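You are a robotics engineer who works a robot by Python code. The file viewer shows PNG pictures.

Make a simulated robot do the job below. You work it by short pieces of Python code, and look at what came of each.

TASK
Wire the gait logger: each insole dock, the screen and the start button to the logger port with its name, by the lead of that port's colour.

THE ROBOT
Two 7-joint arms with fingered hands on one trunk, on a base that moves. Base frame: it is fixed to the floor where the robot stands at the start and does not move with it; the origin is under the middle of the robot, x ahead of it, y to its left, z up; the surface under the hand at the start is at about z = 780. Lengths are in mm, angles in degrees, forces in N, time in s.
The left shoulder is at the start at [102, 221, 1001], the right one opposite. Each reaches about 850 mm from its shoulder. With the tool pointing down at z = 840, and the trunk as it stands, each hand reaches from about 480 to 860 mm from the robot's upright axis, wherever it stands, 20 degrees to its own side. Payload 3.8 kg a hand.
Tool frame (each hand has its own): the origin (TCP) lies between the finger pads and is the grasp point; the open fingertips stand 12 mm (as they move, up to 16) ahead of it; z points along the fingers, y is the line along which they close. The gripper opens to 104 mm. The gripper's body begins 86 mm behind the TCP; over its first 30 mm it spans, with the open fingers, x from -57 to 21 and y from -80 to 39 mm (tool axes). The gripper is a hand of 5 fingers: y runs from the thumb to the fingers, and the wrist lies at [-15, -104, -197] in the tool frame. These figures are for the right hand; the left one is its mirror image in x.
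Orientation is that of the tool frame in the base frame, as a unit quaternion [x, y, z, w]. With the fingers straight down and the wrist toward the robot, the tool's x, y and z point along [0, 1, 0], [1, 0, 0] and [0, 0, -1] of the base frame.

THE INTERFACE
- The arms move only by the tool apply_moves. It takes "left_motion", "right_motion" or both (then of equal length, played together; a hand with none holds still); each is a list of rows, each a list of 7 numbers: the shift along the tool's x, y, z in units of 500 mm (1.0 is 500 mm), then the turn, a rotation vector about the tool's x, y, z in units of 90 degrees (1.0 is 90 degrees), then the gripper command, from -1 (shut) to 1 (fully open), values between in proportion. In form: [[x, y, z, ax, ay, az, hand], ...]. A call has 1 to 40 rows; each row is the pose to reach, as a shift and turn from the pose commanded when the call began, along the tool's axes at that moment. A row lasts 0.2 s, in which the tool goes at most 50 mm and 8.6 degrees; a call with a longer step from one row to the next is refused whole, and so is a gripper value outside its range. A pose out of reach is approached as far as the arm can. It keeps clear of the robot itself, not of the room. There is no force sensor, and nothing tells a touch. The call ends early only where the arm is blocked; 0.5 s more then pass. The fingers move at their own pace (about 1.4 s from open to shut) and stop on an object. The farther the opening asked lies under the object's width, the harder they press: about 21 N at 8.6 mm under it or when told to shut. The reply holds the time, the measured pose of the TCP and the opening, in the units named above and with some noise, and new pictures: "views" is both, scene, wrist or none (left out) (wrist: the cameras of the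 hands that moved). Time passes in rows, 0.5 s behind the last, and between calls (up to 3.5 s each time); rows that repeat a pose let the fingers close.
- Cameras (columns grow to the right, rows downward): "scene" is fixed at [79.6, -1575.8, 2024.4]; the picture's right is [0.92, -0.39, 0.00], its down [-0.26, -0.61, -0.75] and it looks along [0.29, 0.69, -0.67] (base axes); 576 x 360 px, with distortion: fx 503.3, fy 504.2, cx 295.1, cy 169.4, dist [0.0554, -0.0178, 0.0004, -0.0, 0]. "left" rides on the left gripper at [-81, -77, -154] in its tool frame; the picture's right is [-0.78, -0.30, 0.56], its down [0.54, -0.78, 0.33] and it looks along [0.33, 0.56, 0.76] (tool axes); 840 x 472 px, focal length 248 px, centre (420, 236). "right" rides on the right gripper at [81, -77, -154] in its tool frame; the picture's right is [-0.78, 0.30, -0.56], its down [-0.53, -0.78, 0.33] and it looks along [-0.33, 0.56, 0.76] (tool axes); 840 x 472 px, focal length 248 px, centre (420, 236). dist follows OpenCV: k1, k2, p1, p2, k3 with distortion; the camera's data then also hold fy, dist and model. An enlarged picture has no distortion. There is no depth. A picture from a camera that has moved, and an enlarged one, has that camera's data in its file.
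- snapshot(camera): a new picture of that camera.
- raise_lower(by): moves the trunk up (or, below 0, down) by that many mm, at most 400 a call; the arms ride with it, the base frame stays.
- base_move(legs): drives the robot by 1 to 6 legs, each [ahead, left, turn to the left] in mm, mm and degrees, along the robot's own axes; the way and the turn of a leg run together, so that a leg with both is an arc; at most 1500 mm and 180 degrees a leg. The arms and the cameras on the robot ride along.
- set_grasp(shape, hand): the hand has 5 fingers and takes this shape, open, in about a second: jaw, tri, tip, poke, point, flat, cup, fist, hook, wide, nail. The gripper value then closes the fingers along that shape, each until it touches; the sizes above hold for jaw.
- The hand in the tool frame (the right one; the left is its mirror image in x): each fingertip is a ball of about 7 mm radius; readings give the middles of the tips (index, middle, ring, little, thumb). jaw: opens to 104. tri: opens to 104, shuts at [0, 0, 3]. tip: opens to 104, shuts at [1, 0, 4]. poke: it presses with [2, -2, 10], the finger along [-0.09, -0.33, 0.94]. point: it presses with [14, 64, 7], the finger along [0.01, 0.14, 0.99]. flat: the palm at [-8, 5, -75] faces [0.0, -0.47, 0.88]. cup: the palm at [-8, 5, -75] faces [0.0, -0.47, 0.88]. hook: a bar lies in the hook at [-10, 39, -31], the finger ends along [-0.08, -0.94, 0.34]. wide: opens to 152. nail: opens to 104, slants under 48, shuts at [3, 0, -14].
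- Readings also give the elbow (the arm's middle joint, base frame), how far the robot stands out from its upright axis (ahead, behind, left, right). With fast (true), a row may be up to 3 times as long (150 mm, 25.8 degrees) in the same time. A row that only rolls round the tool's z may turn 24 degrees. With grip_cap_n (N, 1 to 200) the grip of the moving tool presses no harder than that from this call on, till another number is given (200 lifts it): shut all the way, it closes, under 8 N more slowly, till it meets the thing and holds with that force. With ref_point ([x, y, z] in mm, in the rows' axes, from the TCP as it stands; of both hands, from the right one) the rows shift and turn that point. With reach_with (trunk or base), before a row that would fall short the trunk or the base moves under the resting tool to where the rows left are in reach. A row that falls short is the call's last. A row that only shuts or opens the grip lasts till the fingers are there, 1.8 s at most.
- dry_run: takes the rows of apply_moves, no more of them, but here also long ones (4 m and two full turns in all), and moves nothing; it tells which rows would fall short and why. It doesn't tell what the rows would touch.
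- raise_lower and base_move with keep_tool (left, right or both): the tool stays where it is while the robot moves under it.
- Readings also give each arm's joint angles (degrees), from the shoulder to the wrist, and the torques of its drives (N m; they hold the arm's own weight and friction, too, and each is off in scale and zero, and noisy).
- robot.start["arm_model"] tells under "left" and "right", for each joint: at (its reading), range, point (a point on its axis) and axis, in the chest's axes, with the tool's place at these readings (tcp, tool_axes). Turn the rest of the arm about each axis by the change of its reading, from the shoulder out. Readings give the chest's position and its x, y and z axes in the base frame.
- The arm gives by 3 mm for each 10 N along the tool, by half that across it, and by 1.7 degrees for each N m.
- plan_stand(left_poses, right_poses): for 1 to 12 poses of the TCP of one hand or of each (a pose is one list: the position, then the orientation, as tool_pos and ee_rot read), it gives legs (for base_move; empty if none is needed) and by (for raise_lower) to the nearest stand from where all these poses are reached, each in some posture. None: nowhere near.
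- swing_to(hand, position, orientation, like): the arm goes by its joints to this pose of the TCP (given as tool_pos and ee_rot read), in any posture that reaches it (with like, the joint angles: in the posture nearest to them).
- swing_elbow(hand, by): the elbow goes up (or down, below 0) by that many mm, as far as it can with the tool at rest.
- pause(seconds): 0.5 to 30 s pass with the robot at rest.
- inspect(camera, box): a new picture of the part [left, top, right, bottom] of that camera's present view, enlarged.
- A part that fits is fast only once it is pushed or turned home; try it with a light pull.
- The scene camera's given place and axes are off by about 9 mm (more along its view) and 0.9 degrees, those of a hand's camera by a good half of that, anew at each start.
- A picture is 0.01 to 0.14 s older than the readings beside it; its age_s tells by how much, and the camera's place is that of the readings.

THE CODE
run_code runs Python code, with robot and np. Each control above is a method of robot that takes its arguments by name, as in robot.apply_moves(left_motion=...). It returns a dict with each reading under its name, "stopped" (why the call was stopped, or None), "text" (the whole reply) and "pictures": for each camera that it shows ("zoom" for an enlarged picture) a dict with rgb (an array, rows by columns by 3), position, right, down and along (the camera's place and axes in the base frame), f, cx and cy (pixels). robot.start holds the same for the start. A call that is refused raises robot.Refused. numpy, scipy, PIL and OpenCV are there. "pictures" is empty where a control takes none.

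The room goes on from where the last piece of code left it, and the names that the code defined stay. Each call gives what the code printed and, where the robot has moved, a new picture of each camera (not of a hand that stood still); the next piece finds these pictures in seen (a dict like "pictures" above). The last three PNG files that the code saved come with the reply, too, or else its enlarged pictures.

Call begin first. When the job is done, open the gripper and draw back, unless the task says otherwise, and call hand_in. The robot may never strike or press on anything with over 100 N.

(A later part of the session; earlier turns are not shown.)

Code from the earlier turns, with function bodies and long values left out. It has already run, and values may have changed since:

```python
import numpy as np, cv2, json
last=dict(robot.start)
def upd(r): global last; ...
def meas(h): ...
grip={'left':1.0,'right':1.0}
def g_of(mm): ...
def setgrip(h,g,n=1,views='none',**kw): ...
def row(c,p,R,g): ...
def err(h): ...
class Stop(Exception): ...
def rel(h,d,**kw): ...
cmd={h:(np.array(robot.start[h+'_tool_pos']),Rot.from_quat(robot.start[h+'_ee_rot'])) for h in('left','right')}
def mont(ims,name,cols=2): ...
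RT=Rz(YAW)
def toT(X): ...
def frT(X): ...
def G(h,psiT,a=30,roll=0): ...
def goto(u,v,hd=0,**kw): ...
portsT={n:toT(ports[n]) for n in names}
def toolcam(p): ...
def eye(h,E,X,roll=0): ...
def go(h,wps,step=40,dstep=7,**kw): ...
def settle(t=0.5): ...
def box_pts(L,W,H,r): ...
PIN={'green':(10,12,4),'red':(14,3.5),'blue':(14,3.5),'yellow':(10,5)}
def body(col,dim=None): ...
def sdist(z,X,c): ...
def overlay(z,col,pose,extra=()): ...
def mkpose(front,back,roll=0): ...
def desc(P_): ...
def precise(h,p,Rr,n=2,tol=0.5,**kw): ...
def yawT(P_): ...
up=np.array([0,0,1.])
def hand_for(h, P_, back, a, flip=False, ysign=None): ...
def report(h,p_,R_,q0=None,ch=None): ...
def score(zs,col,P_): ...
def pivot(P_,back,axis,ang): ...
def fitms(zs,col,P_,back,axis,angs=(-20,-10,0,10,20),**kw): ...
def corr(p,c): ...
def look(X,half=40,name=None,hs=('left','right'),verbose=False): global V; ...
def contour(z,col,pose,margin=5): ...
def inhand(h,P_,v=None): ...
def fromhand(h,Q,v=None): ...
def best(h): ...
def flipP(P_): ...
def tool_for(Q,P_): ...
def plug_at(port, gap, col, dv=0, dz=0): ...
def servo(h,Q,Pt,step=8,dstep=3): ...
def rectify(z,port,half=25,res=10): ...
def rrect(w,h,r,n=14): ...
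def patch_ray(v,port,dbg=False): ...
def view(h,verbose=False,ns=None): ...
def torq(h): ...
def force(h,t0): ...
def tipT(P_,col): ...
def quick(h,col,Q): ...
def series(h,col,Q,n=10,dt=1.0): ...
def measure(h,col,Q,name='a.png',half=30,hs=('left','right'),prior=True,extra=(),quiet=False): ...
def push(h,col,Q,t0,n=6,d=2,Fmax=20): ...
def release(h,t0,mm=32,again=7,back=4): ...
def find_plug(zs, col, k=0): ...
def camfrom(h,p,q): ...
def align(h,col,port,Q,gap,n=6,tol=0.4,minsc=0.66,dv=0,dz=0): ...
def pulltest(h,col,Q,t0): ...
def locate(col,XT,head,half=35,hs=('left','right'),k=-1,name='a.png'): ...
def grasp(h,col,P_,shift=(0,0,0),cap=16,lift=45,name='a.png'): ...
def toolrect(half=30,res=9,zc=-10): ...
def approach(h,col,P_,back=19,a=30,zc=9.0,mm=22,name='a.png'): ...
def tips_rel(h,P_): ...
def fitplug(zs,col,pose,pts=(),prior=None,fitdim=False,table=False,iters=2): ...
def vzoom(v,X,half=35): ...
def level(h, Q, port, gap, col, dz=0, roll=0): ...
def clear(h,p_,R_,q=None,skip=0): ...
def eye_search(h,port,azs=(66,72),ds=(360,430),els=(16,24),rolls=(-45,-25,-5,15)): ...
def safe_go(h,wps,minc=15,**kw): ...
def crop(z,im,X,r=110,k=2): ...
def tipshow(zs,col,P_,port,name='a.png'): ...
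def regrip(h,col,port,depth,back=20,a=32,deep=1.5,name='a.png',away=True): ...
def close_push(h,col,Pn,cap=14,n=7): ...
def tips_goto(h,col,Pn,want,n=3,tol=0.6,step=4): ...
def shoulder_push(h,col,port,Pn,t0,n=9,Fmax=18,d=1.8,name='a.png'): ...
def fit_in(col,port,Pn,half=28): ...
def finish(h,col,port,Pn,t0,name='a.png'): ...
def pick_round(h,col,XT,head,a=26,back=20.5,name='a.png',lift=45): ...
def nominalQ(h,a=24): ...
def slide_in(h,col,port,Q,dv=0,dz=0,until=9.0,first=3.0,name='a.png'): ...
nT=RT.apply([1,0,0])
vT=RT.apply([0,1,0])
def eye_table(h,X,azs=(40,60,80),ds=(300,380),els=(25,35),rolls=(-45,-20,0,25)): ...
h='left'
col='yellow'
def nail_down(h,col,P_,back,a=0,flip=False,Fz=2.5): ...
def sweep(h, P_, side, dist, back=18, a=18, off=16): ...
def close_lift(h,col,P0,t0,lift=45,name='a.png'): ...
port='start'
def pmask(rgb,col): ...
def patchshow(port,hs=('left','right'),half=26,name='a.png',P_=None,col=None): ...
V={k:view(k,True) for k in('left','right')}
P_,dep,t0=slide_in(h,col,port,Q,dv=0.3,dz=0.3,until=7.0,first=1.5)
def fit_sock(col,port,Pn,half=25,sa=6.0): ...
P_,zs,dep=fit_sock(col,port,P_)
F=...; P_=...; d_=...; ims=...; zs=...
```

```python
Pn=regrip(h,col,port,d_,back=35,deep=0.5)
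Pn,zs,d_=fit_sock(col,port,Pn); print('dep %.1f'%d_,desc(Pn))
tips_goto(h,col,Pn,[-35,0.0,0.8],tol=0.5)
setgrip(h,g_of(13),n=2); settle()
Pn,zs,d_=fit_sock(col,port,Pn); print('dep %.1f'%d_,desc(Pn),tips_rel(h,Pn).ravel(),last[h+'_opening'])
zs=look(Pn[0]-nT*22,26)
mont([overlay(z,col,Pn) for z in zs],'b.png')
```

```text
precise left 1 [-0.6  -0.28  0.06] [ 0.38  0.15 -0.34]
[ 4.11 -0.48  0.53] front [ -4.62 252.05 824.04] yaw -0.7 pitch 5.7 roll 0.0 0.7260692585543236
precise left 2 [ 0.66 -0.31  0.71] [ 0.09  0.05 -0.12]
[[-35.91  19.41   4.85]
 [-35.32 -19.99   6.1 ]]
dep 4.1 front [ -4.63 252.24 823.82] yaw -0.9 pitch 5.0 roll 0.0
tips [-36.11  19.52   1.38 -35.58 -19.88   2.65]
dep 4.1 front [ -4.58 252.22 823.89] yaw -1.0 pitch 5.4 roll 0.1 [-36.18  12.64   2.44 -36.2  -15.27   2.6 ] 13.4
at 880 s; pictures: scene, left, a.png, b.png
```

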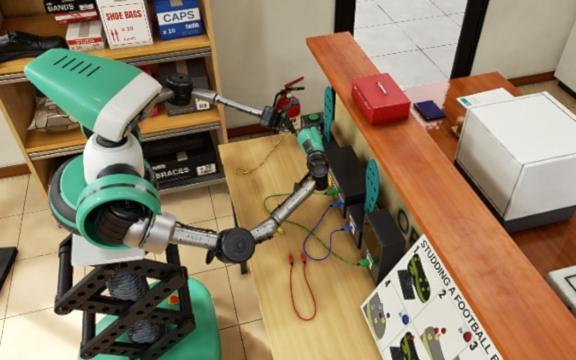

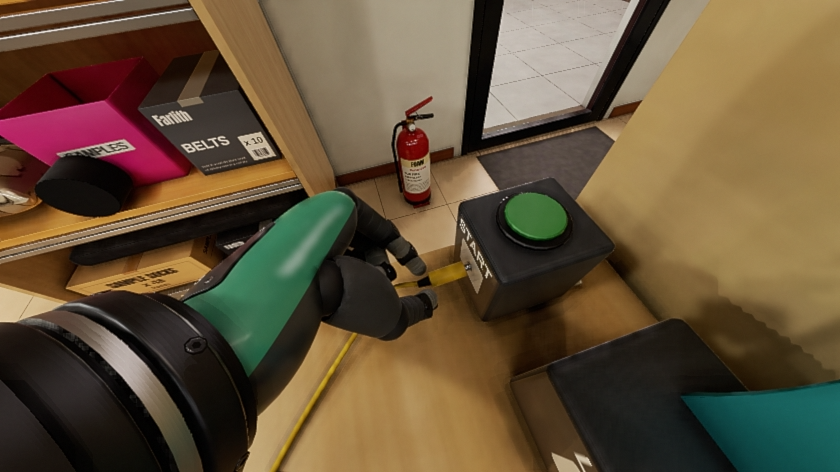

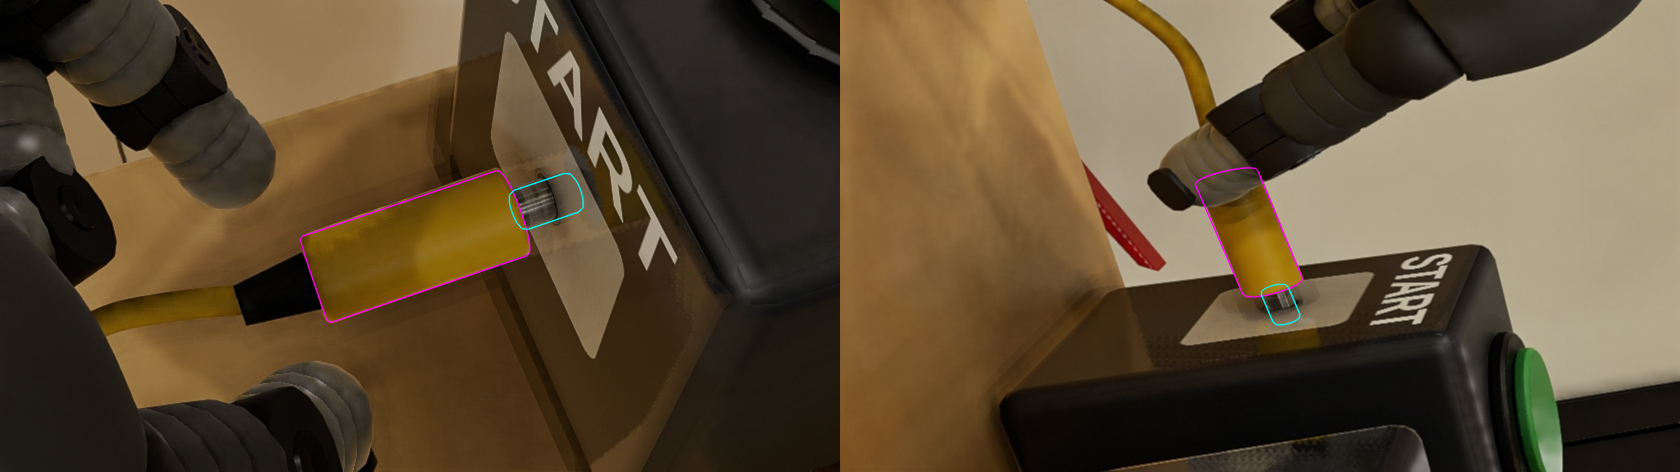

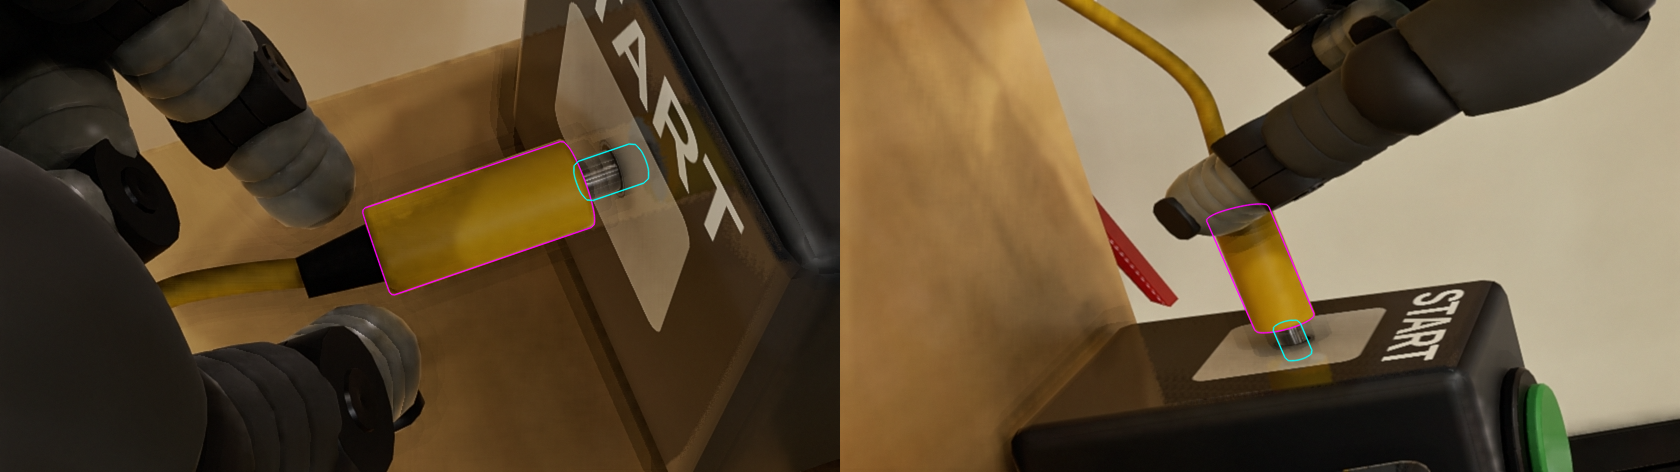

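```python
tips_goto(h,col,Pn,[-35,0.0,0.6],tol=0.5,n=4)
t0=torq(h); setgrip(h,g_of(7),n=2); setgrip(h,-1,n=3,grip_cap_n=200); settle()
Pn,zs,d_=fit_sock(col,port,Pn); print('dep %.1f'%d_,desc(Pn),tips_rel(h,Pn).ravel(),last[h+'_opening'],force(h,t0))
a=RT.inv().apply(Pn[1].apply([1,0,0]))
rel(h,RT.apply([1.0,a[1]*38,a[2]*38*0.85]),step=1.2); settle()
Pn,zs,d_=fit_sock(col,port,Pn); print('dep %.1f'%d_,desc(Pn),tips_rel(h,Pn).ravel(),last[h+'_opening'],force(h,t0))
zs=look(Pn[0]-nT*22,26)
mont([overlay(z,col,Pn) for z in zs],'b.png')
```

```text
tips [-35.4   13.78   0.99 -35.36 -14.12   1.18]
dep 4.2 front [ -4.57 252.45 824.13] yaw -3.0 pitch 3.7 roll 0.2 [-33.77   6.52  -0.1  -35.9   -8.02   1.48] 6.8 [ 1.1 -0.2  0.4]
dep 4.3 front [ -4.47 252.24 824.38] yaw -0.4 pitch 1.1 roll 0.1 [-34.9    5.57   1.5  -36.07  -8.64   2.35] 6.1 [ 4.3 -1.5  1.1]
at 886 s; pictures: scene, left, b.png
```

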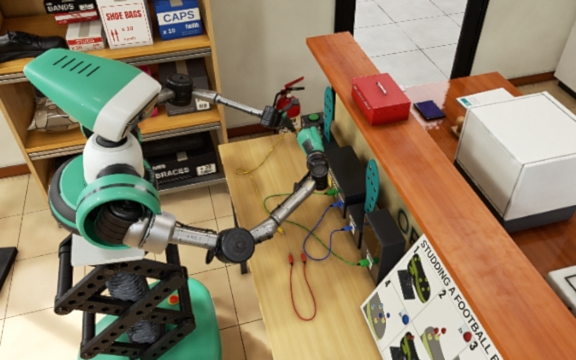

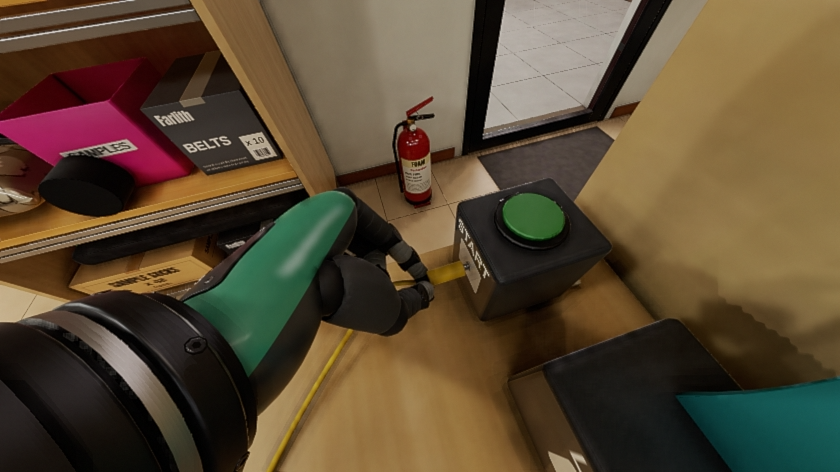

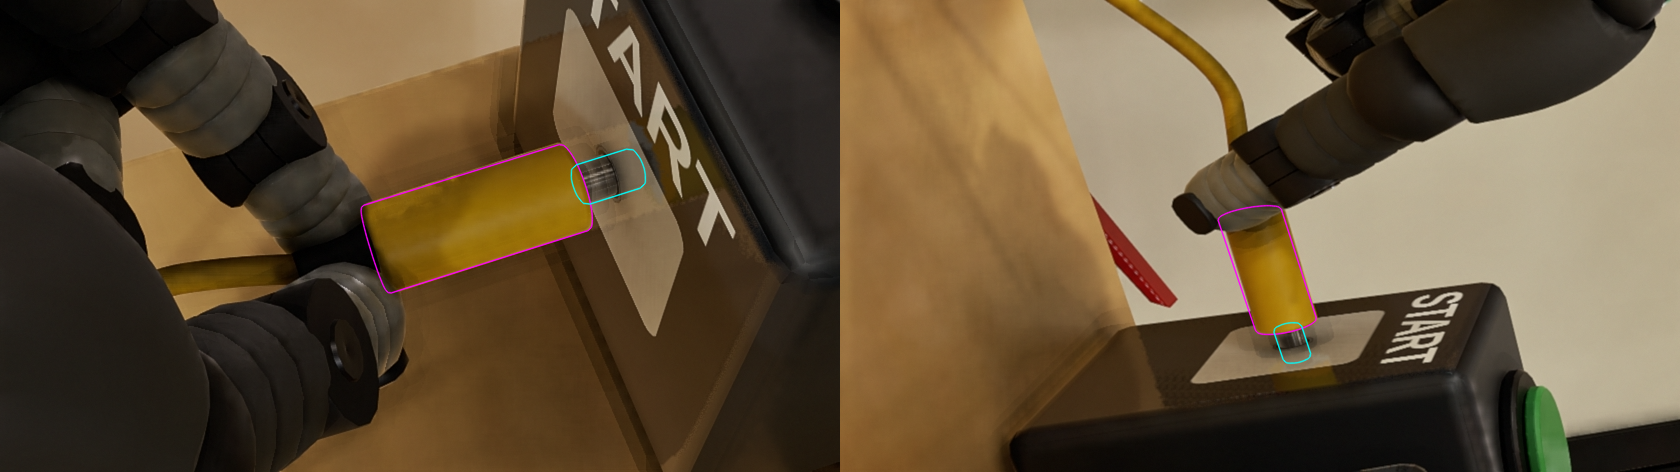

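```python
LAG=8
def run(h,ps,hold=1,views='none',strict=True,**kw):
    ps=list(ps)+[ps[-1]]*hold
    while ps:
        ch,ps=ps[:40],ps[40:]
        r=upd(robot.apply_moves(**{h+'_motion':[row(cmd[h],p,Rr,grip[h]) for p,Rr in ch]},views=views if not ps else 'none',**kw))
        cmd[h]=ch[-1]
        e,ea=err(h)
        if r['stopped'] or np.linalg.norm(e)>LAG or np.linalg.norm(ea)>4:
            print('!!',h,r['stopped'],e,ea); print(r['text'])
            cmd[h]=meas(h)
            if strict: raise Stop()
            return r
    return r
def shoulder_push(h,col,port,Pn,t0,n=9,Fmax=17,d=1.6,name='a.png'):
    global LAG
    corr_=np.zeros(3); LAG=14
    try:
      for i in range(n):
        rel(h,nT*d+corr_,step=1.2); settle()
        Pn,zs,dep=fit_sock(col,port,Pn,half=28,sa=3.0)
        tr=tips_rel(h,Pn).mean(0); F=force(h,t0); a=RT.inv().apply(Pn[1].apply([1,0,0]))
        print('depth %.1f'%dep,'ang',np.degrees(a[1:]).round(1),'tips',tr,'F',F,last[h+'_opening'],round(score(zs,col,Pn),2))
        corr_=RT.apply([0,-np.clip(F[1]*0.15,-.5,.5),-np.clip(F[2]*0.25,-1,1)])
        if F[0]>Fmax or abs(F[2])>5 or abs(F[1])>5 or abs(tr[2]-1)>3.5 or tr[0]>-24: break
        if dep>PIN[col][0]-0.4 and F[0]>11: break
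    finally: LAG=8
    mont([z['rgb'] for z in zs],name); return Pn
Pn=shoulder_push(h,col,port,Pn,t0,n=9)
```

```text
depth 4.3 ang [-0.9  1.3] tips [-34.8   -1.17   0.94] F [ 6.7 -1.6  0.9] 6.1 0.72
depth 4.5 ang [-1.4  2.3] tips [-35.25  -1.97   1.38] F [ 8.3 -1.9  1.5] 6.0 0.72
depth 5.2 ang [-2.1  3.7] tips [-34.79  -1.82   0.91] F [10.1 -2.2  1.5] 6.0 0.75
depth 5.6 ang [-2.9  4.2] tips [-34.45  -1.87   1.01] F [11.5 -2.5  1.8] 6.0 0.72
depth 8.6 ang [-1.8  4.6] tips [-34.83  -1.68   0.99] F [ 8.5 -2.4  1.4] 5.9 0.74
depth 9.1 ang [-3.4  3.9] tips [-34.49  -1.82   1.11] F [11.  -2.1  1.9] 5.9 0.77
depth 9.2 ang [-4.2  3.6] tips [-34.8   -1.22  -1.27] F [15.2 -0.7  0. ] 5.9 0.77
at 894 s; pictures: scene, left, a.png
```

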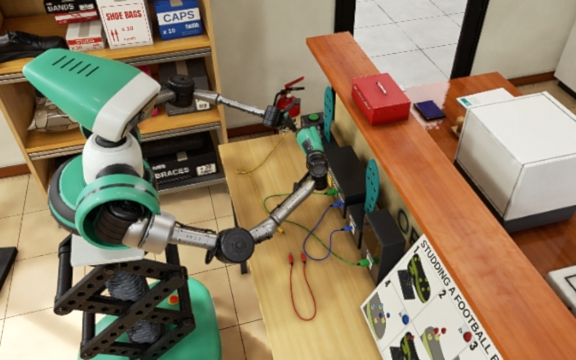

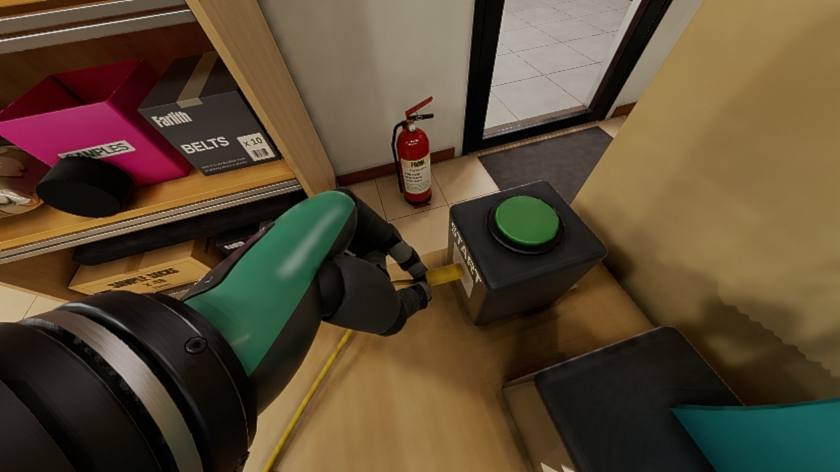

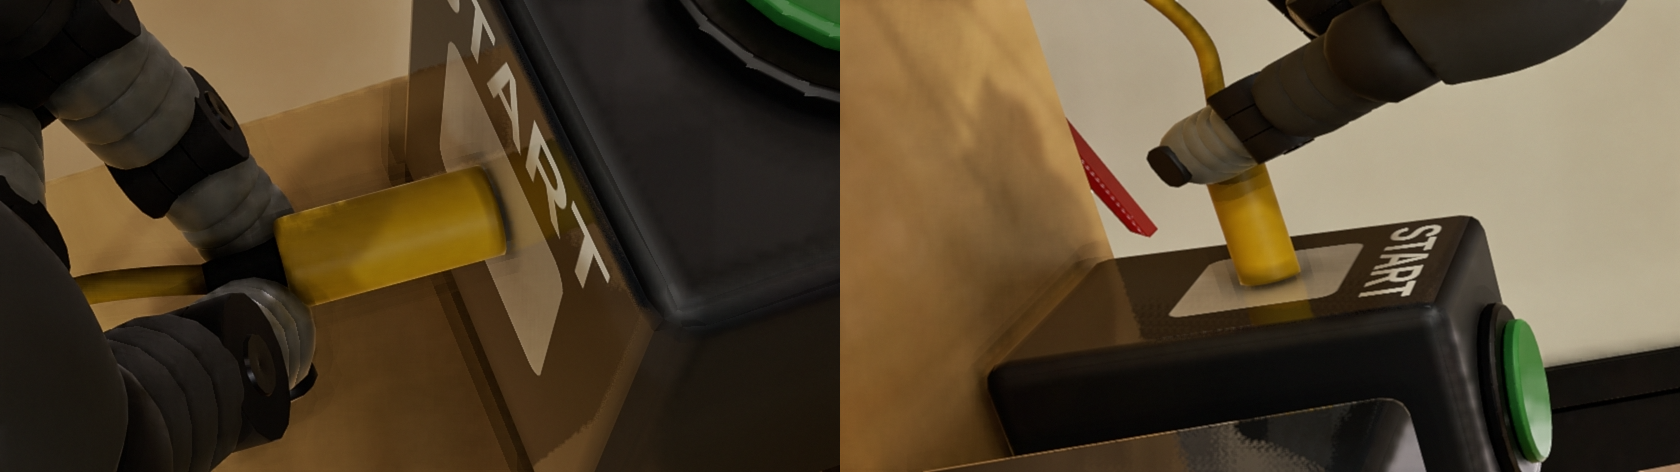

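```python
LAG=14
rel(h,-nT*2,step=2); 
finish(h,col,port,Pn,t0)
LAG=8
```

```text
tips [-20.12  17.93  -0.01 -17.25 -19.17   0.71]
pull [-1.5  1.7 -0.2]
pull [-2.9  1.5  0.1]
depth under pull 8.8
depth at rest 8.8
at 911 s; pictures: scene, left, a.png
```

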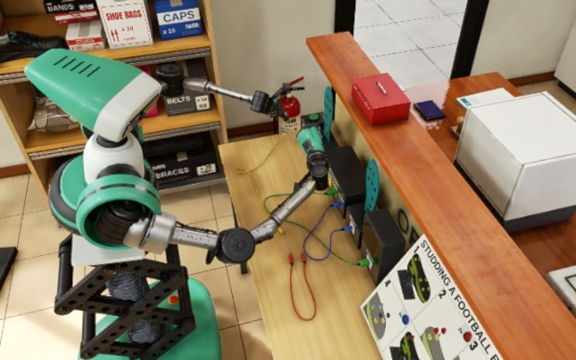

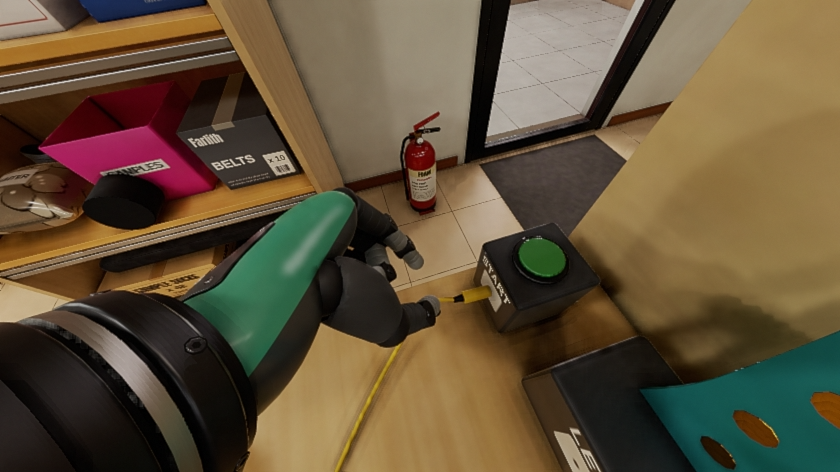

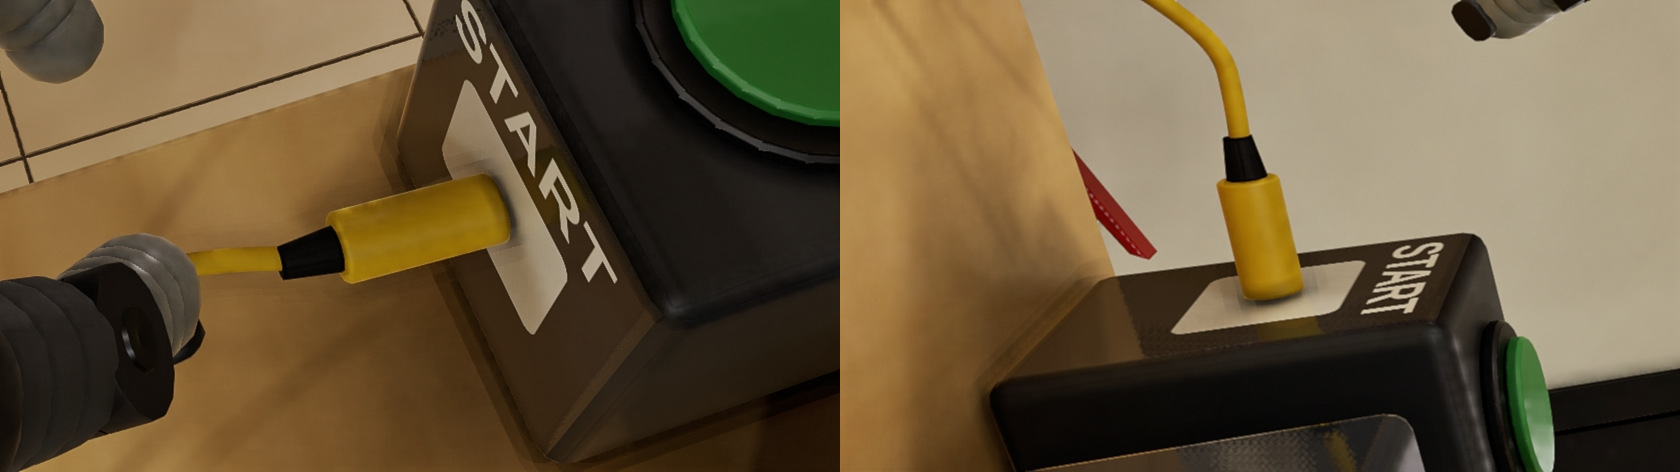

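```python
FOCUS=[]
def eyepose(h,X,az,D,el,roll):
    sg=1 if h=='left' else -1; X=np.array(X,float)
    E=X+D*np.array([-np.cos(np.radians(az))*np.cos(np.radians(el)),sg*np.sin(np.radians(az))*np.cos(np.radians(el)),np.sin(np.radians(el))])
    return eye(h,E,X,roll)
safe_go('right',[(frT([-170,-250,1000]),None),eyepose('right',[-230,-195,790],70,380,35,25)],step=30,dstep=6)
safe_go('left',[(frT([-130,220,950]),None),(frT([-190,0,960]),G(h,-40,26)),(frT([-228,-155,895]),G(h,-68,26))],step=30,dstep=6,minc=10)
upd(robot.set_grasp(shape='nail',hand='left')); setgrip('left',g_of(21),n=2); settle()
P0=locate('yellow',[-213,-197],-65,half=45,k=0,name='b.png')
```

```text
path clearance 87
path clearance 75
front [-207.92 -207.26  785.82] yaw -68.1 pitch -0.2 roll 0.0 0.560607090225795 [3, 3]
at 924 s; pictures: scene, right, left, b.png
```

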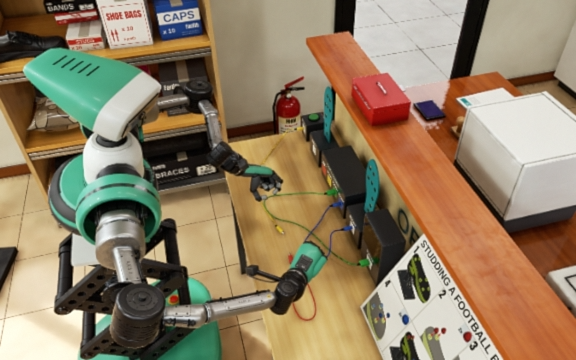

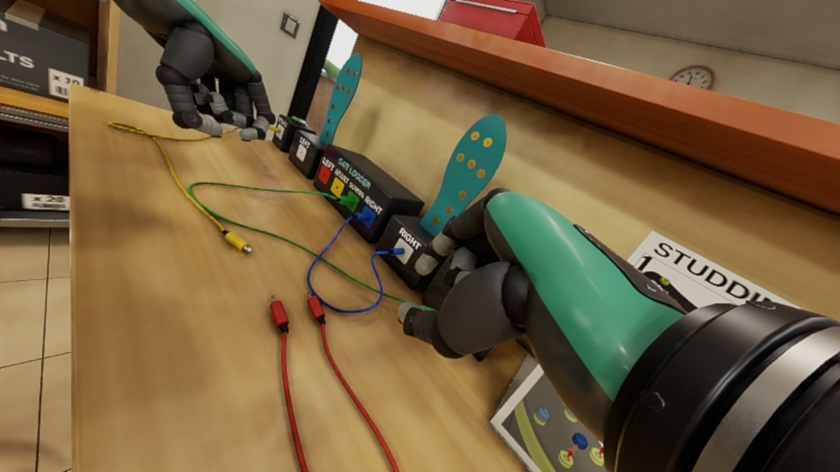

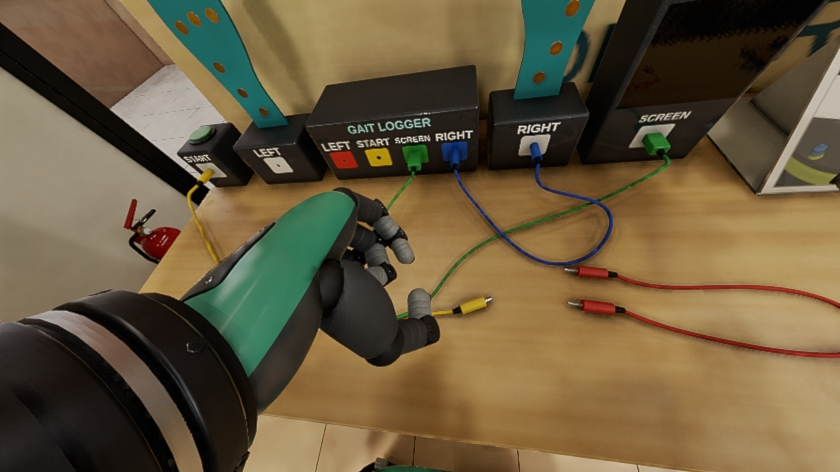

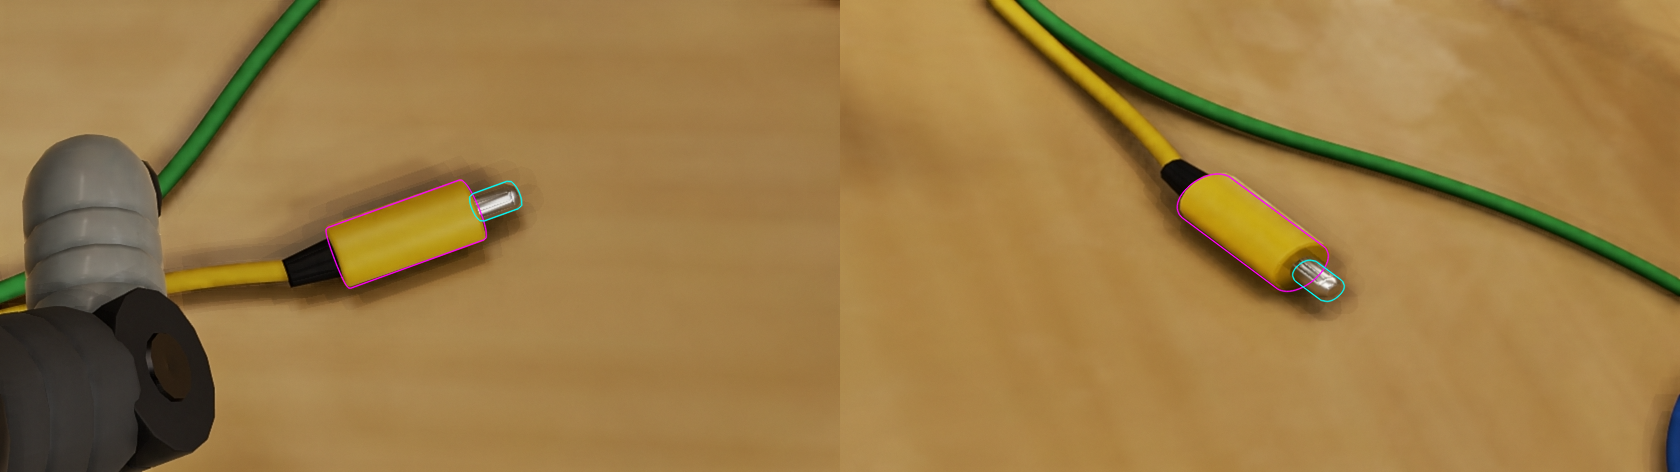

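```python
t0=nail_down(h,col,P0,21.0,a=26)
zs=look(P0[0]+P0[1].apply([-14,0,0]),36); Pn=fitplug(zs,col,P0); tr=tips_rel(h,Pn); print('before closing',tr.ravel(),desc(Pn))
mont([overlay(z,col,Pn) for z in zs],'a.png')
```

```text
precise left 1 [0.68 0.04 0.09] [-0.31  0.19 -0.32]
precise left 2 [-1.41 -0.45  0.71] [ 0.12 -0.15  0.17]
9 F [ 0.4 -0.3 -0.1]
5 F [ 0.2 -0.1 -0.1]
3 F [ 0.3 -0.1 -0.1]
1.5 F [0.3 0.3 0. ]
0.3 F [ 0.4 -0.2 -0.3]
-0.9 F [ 0.7 -0.1 -0.7]
-2.1 F [ 1.  -0.4 -0.8]
-3.3 F [ 0.5 -0.1 -0.9]
before closing [-20.24  15.49   1.51 -20.41 -19.91   2.88] front [-208.02 -207.47  786.75] yaw -69.2 pitch -1.0 roll -0.0
at 940 s; pictures: scene, left, a.png
```

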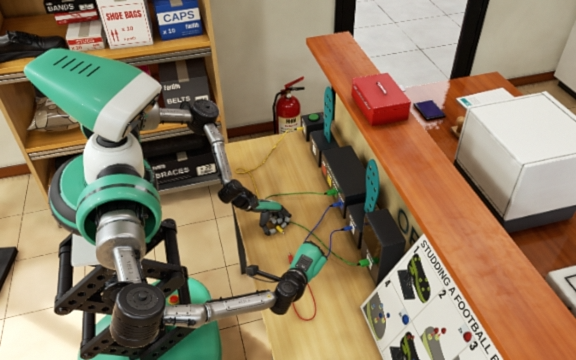

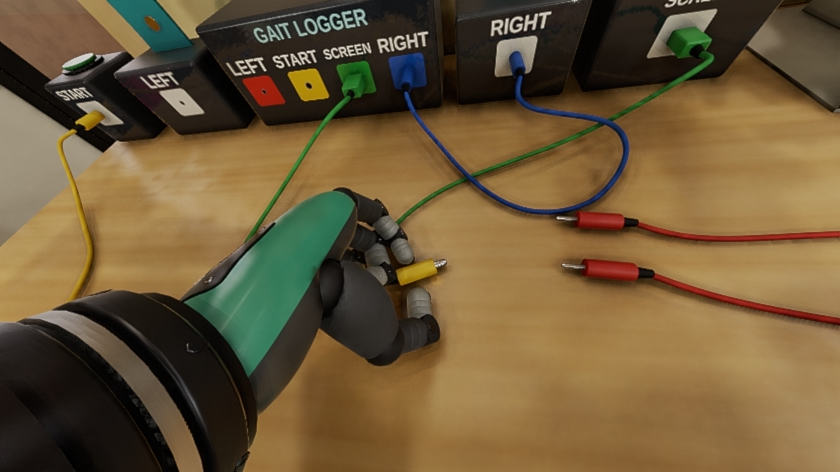

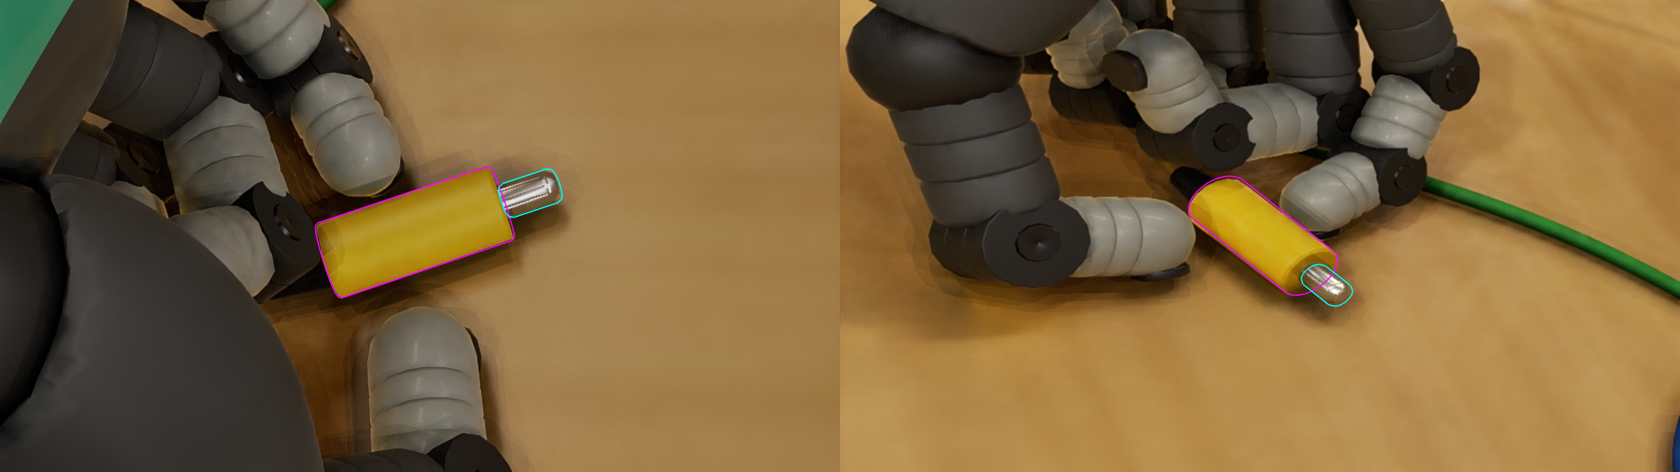

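```python
rel(h,-up*0.8,step=1); settle(); print(force(h,t0))
Q=close_lift(h,col,Pn,t0)
print(Q[0],nominalQ(h)[0])
```

```text
[ 0.2  0.3 -3. ]
opening 7.2 [-0.4 -0.2 -2.5]
lifted 6.3
tip [-209.11 -218.02  828.9 ]  yaw -72.9 pitch 1.4 roll 0.0 sc 0.92 [3, 3] hand [ 0.9 -0.4  0.8] 6.3
tip [-209.08 -217.97  828.85]  yaw -72.9 pitch 1.6 roll 0.0 sc 0.92 [3, 3] hand [0.1 0.  0.1] 6.3
[-19.48  10.1    5.61 -20.27 -12.03   5.07] [-0.91 -0.08  0.42]
[-18.58  -2.55  -1.38] [-18.03  -0.5   -2.46]
at 947 s; pictures: scene, left, a.png
```

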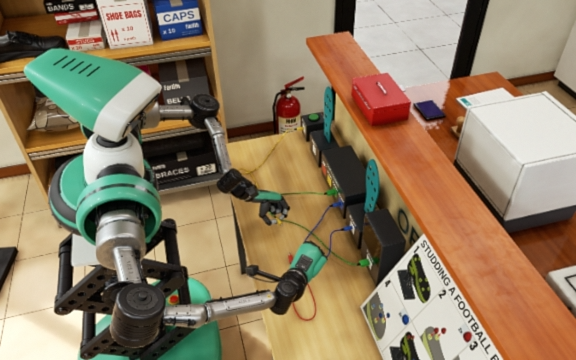

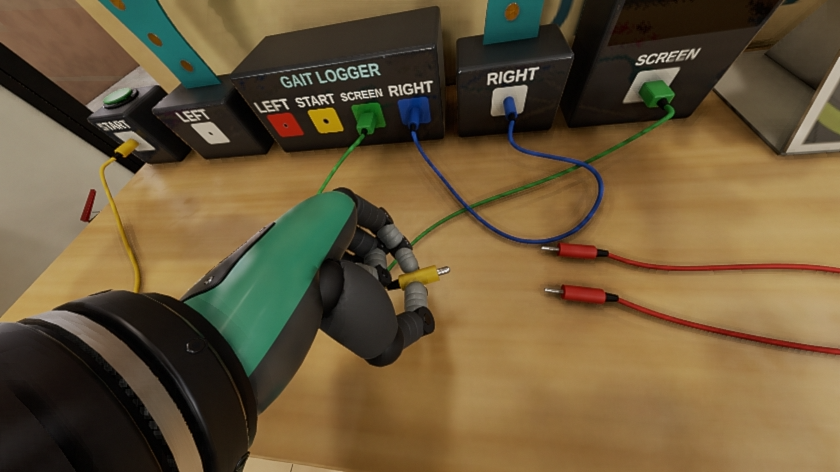

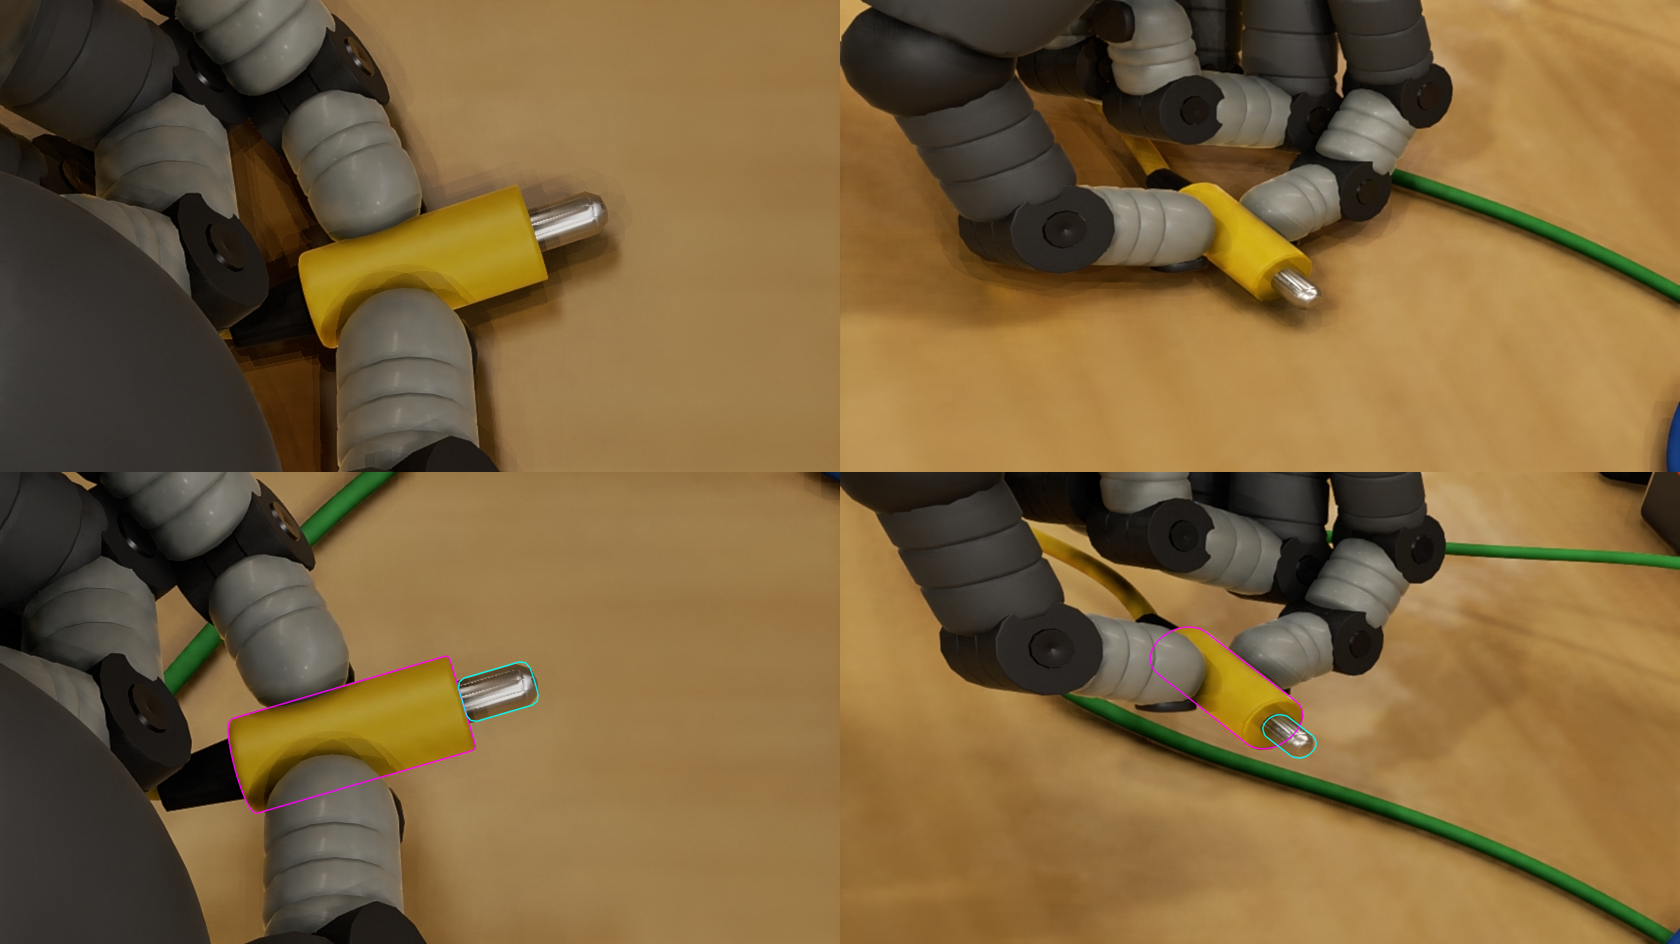

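```python
go(h,[(frT([-205,-170,880]),G(h,-60,26))],step=12,dstep=4)
goto(-700,-390,keep_tool='both')
print(last['left_opening'],toT(cmd['left'][0]),toT(cmd['right'][0]))
port='yellow'
wps=[(frT([-170,-110,890]),G(h,-20,26)),(frT([-110,-58,860]),G(h,0,26))]
go(h,wps,step=12,dstep=4); settle(); print(last[h+'_opening'],last[h+'_joint angles'])
EO=eye_search('right',port,azs=(66,72),ds=(380,440),els=(16,22),rolls=(-45,-25))
```

```text
base None (array([-696.82, -289.54]), np.float64(0.6960722393273873))
6.4 [-202.86 -174.2   882.28] [-187.05 -424.95  916.48]
6.4 [81.2, 40.2, -82.0, 98.6, 34.9, -106.7, 150.2]
(66, 380, 16, -45, 47, 43) [ -44. -261.  993.]
(66, 380, 22, -45, 43, 44) [ -36. -244. 1012.]
(66, 380, 22, -25, 17, 44) [  -9. -265.  990.]
(66, 440, 16, -45, 56, 51) [ -67. -313. 1009.]
(66, 440, 16, -25, 26, 50) [ -40. -333.  986.]
(66, 440, 22, -45, 53, 52) [ -59. -294. 1035.]
(66, 440, 22, -25, 33, 53) [ -32. -316. 1013.]
(72, 380, 16, -45, 5, 39) [ -22. -263.  993.]
(72, 380, 22, -45, 13, 39) [ -17. -245. 1012.]
(72, 440, 16, -45, 12, 47) [ -40. -318. 1009.]
(72, 440, 22, -45, 6, 47) [ -34. -298. 1035.]
at 957 s; pictures: scene, left
```

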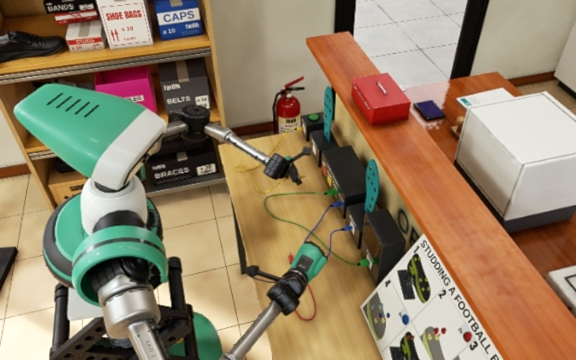

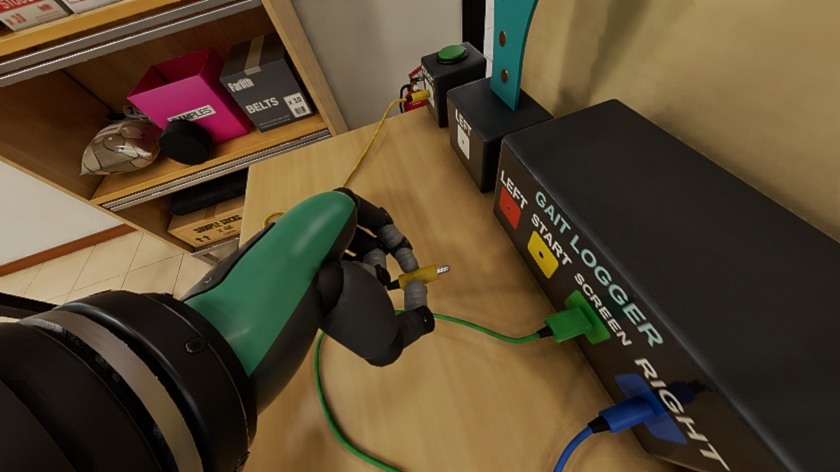

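```python
go('right',[(frT([-200,-380,960]),None)],step=25)
goto(-700,-390,keep_tool='left')
print(last['left_opening'],toT(cmd['left'][0]),toT(cmd['right'][0]),last[h+'_joint angles'])
EO=eye_search('right',port,azs=(66,70),ds=(400,440),els=(18,22),rolls=(-45,))
```

```text
base None (array([-702.64, -387.61]), np.float64(0.5960722393273876))
6.1 [-107.45  -57.04  859.58] [-204.2  -481.63  959.88] [81.0, 54.1, -81.6, 100.2, 35.3, -96.7, 143.1]
(66, 400, 18, -45, 48, 42) [ -49. -272. 1006.]
(66, 400, 22, -45, 47, 42) [ -44. -260. 1020.]
(66, 440, 18, -45, 58, 50) [ -65. -307. 1018.]
(66, 440, 22, -45, 53, 50) [ -59. -294. 1035.]
(70, 400, 18, -45, 17, 39) [ -34. -275. 1006.]
(70, 400, 22, -45, 19, 38) [ -30. -262. 1020.]
(70, 440, 18, -45, 26, 47) [ -47. -310. 1018.]
(70, 440, 22, -45, 22, 46) [ -42. -297. 1035.]
at 964 s; pictures: scene, right
```

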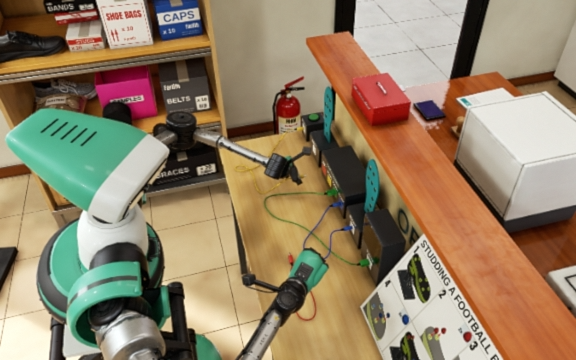

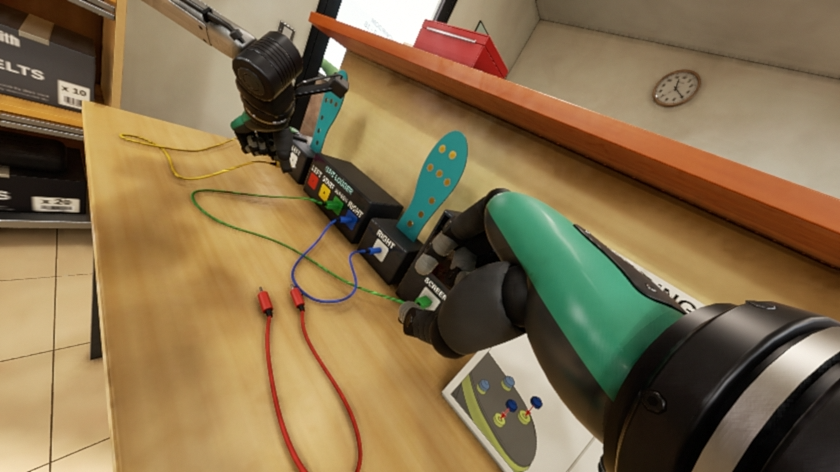

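```python
safe_go('right',[eyepose('right',portsT[port]+[-10,0,0],68,440,19,-45)],step=30,dstep=6)
FOCUS=[port]
go(h,[level(h,Q,port,35,col,14,-8)],step=12,dstep=3); settle()
for i in range(3): P_,Q,zs=measure(h,col,Q,half=45)
print(tips_rel(h,P_).ravel())
```

```text
path clearance 54
tip [-36.02   0.11  15.54]  yaw 2.1 pitch 0.9 roll -8.0 sc 0.89 [2, 2] hand [-0.6  0.3 -0.4] 6.2
tip [-36.09   0.05  15.64]  yaw 2.0 pitch 1.1 roll -8.0 sc 0.89 [2, 2] hand [ 0.  -0.  -0.1] 6.2
tip [-36.06   0.07  15.51]  yaw 2.1 pitch 0.9 roll -8.0 sc 0.89 [2, 2] hand [0.  0.  0.1] 6.2
[-19.84  11.13   3.46 -19.82 -11.13   7.62]
at 969 s; pictures: scene, right, left, a.png
```

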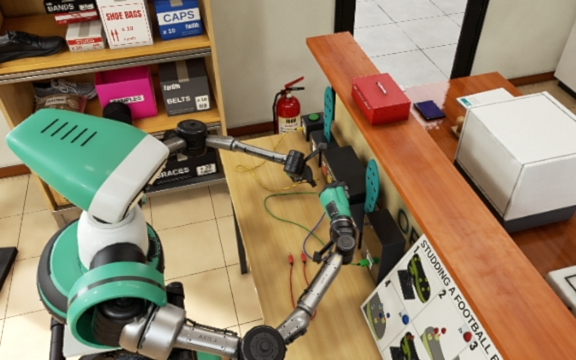

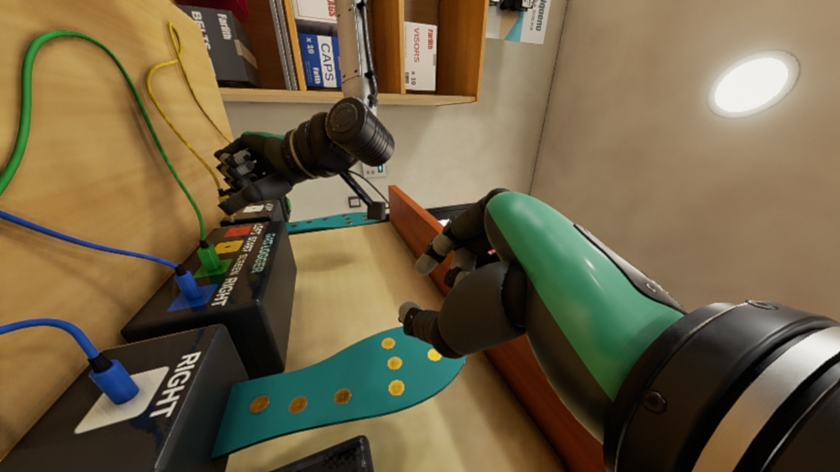

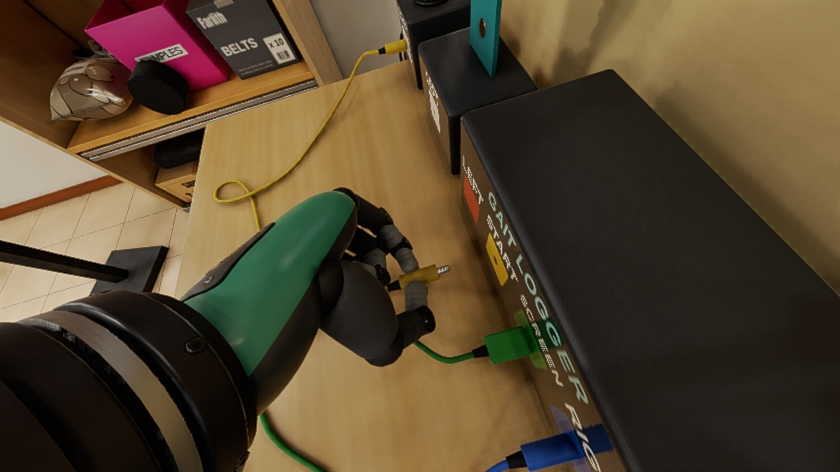

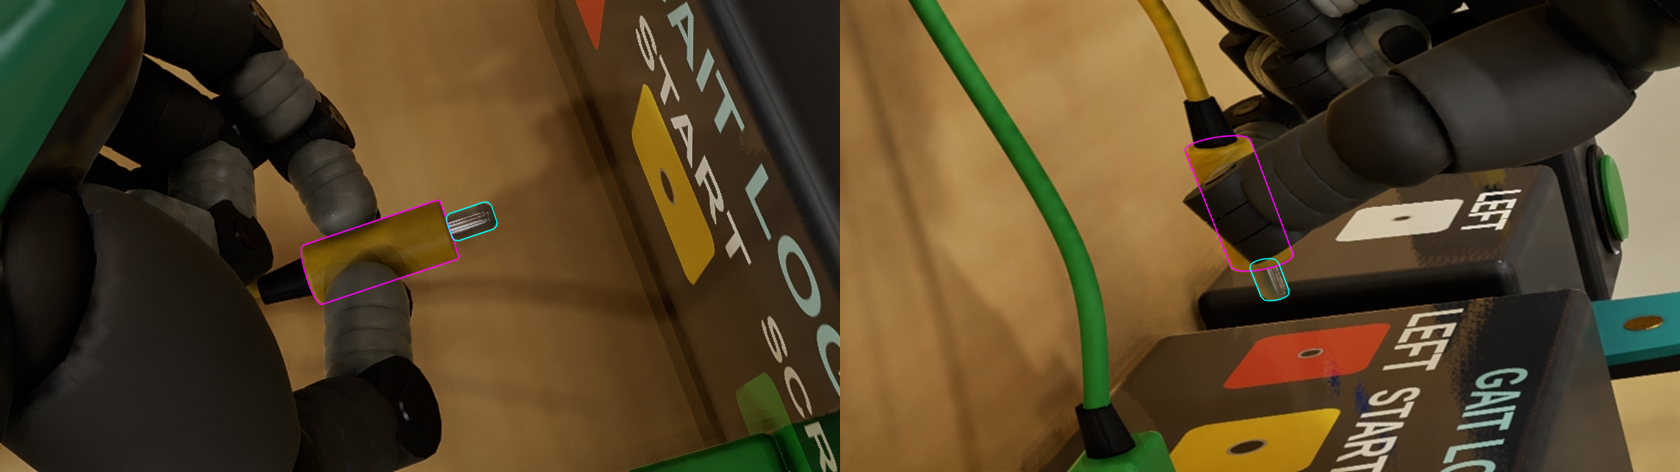

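```python
cmd[h]=toolcam(V[h]); t1=torq(h); go(h,[level(h,Q,port,14,col,5,-8),level(h,Q,port,12,col,0,-8)],step=6,dstep=3); settle(); print(force(h,t1))
ok,P_,Q,zs=align(h,col,port,Q,6,n=3,tol=0.6,minsc=0.6)
mont([overlay(z,col,P_) for z in zs],'b.png')
tipshow(zs,col,P_,port)
```

```text
[-0.3 -0.4  0.9]
tip [-12.38   0.93   0.68]  yaw -0.5 pitch 0.4 roll -7.7 sc 0.89 [1, 1] hand [0.3 0.1 0.5] 6.2
tip [-6.12  0.47 -0.48]  yaw -0.1 pitch -0.3 roll -7.8 sc 0.87 [1, 1] hand [-0.7 -0.6 -1.2] 6.2
aligned True
at 972 s; pictures: scene, left, b.png, a.png
```

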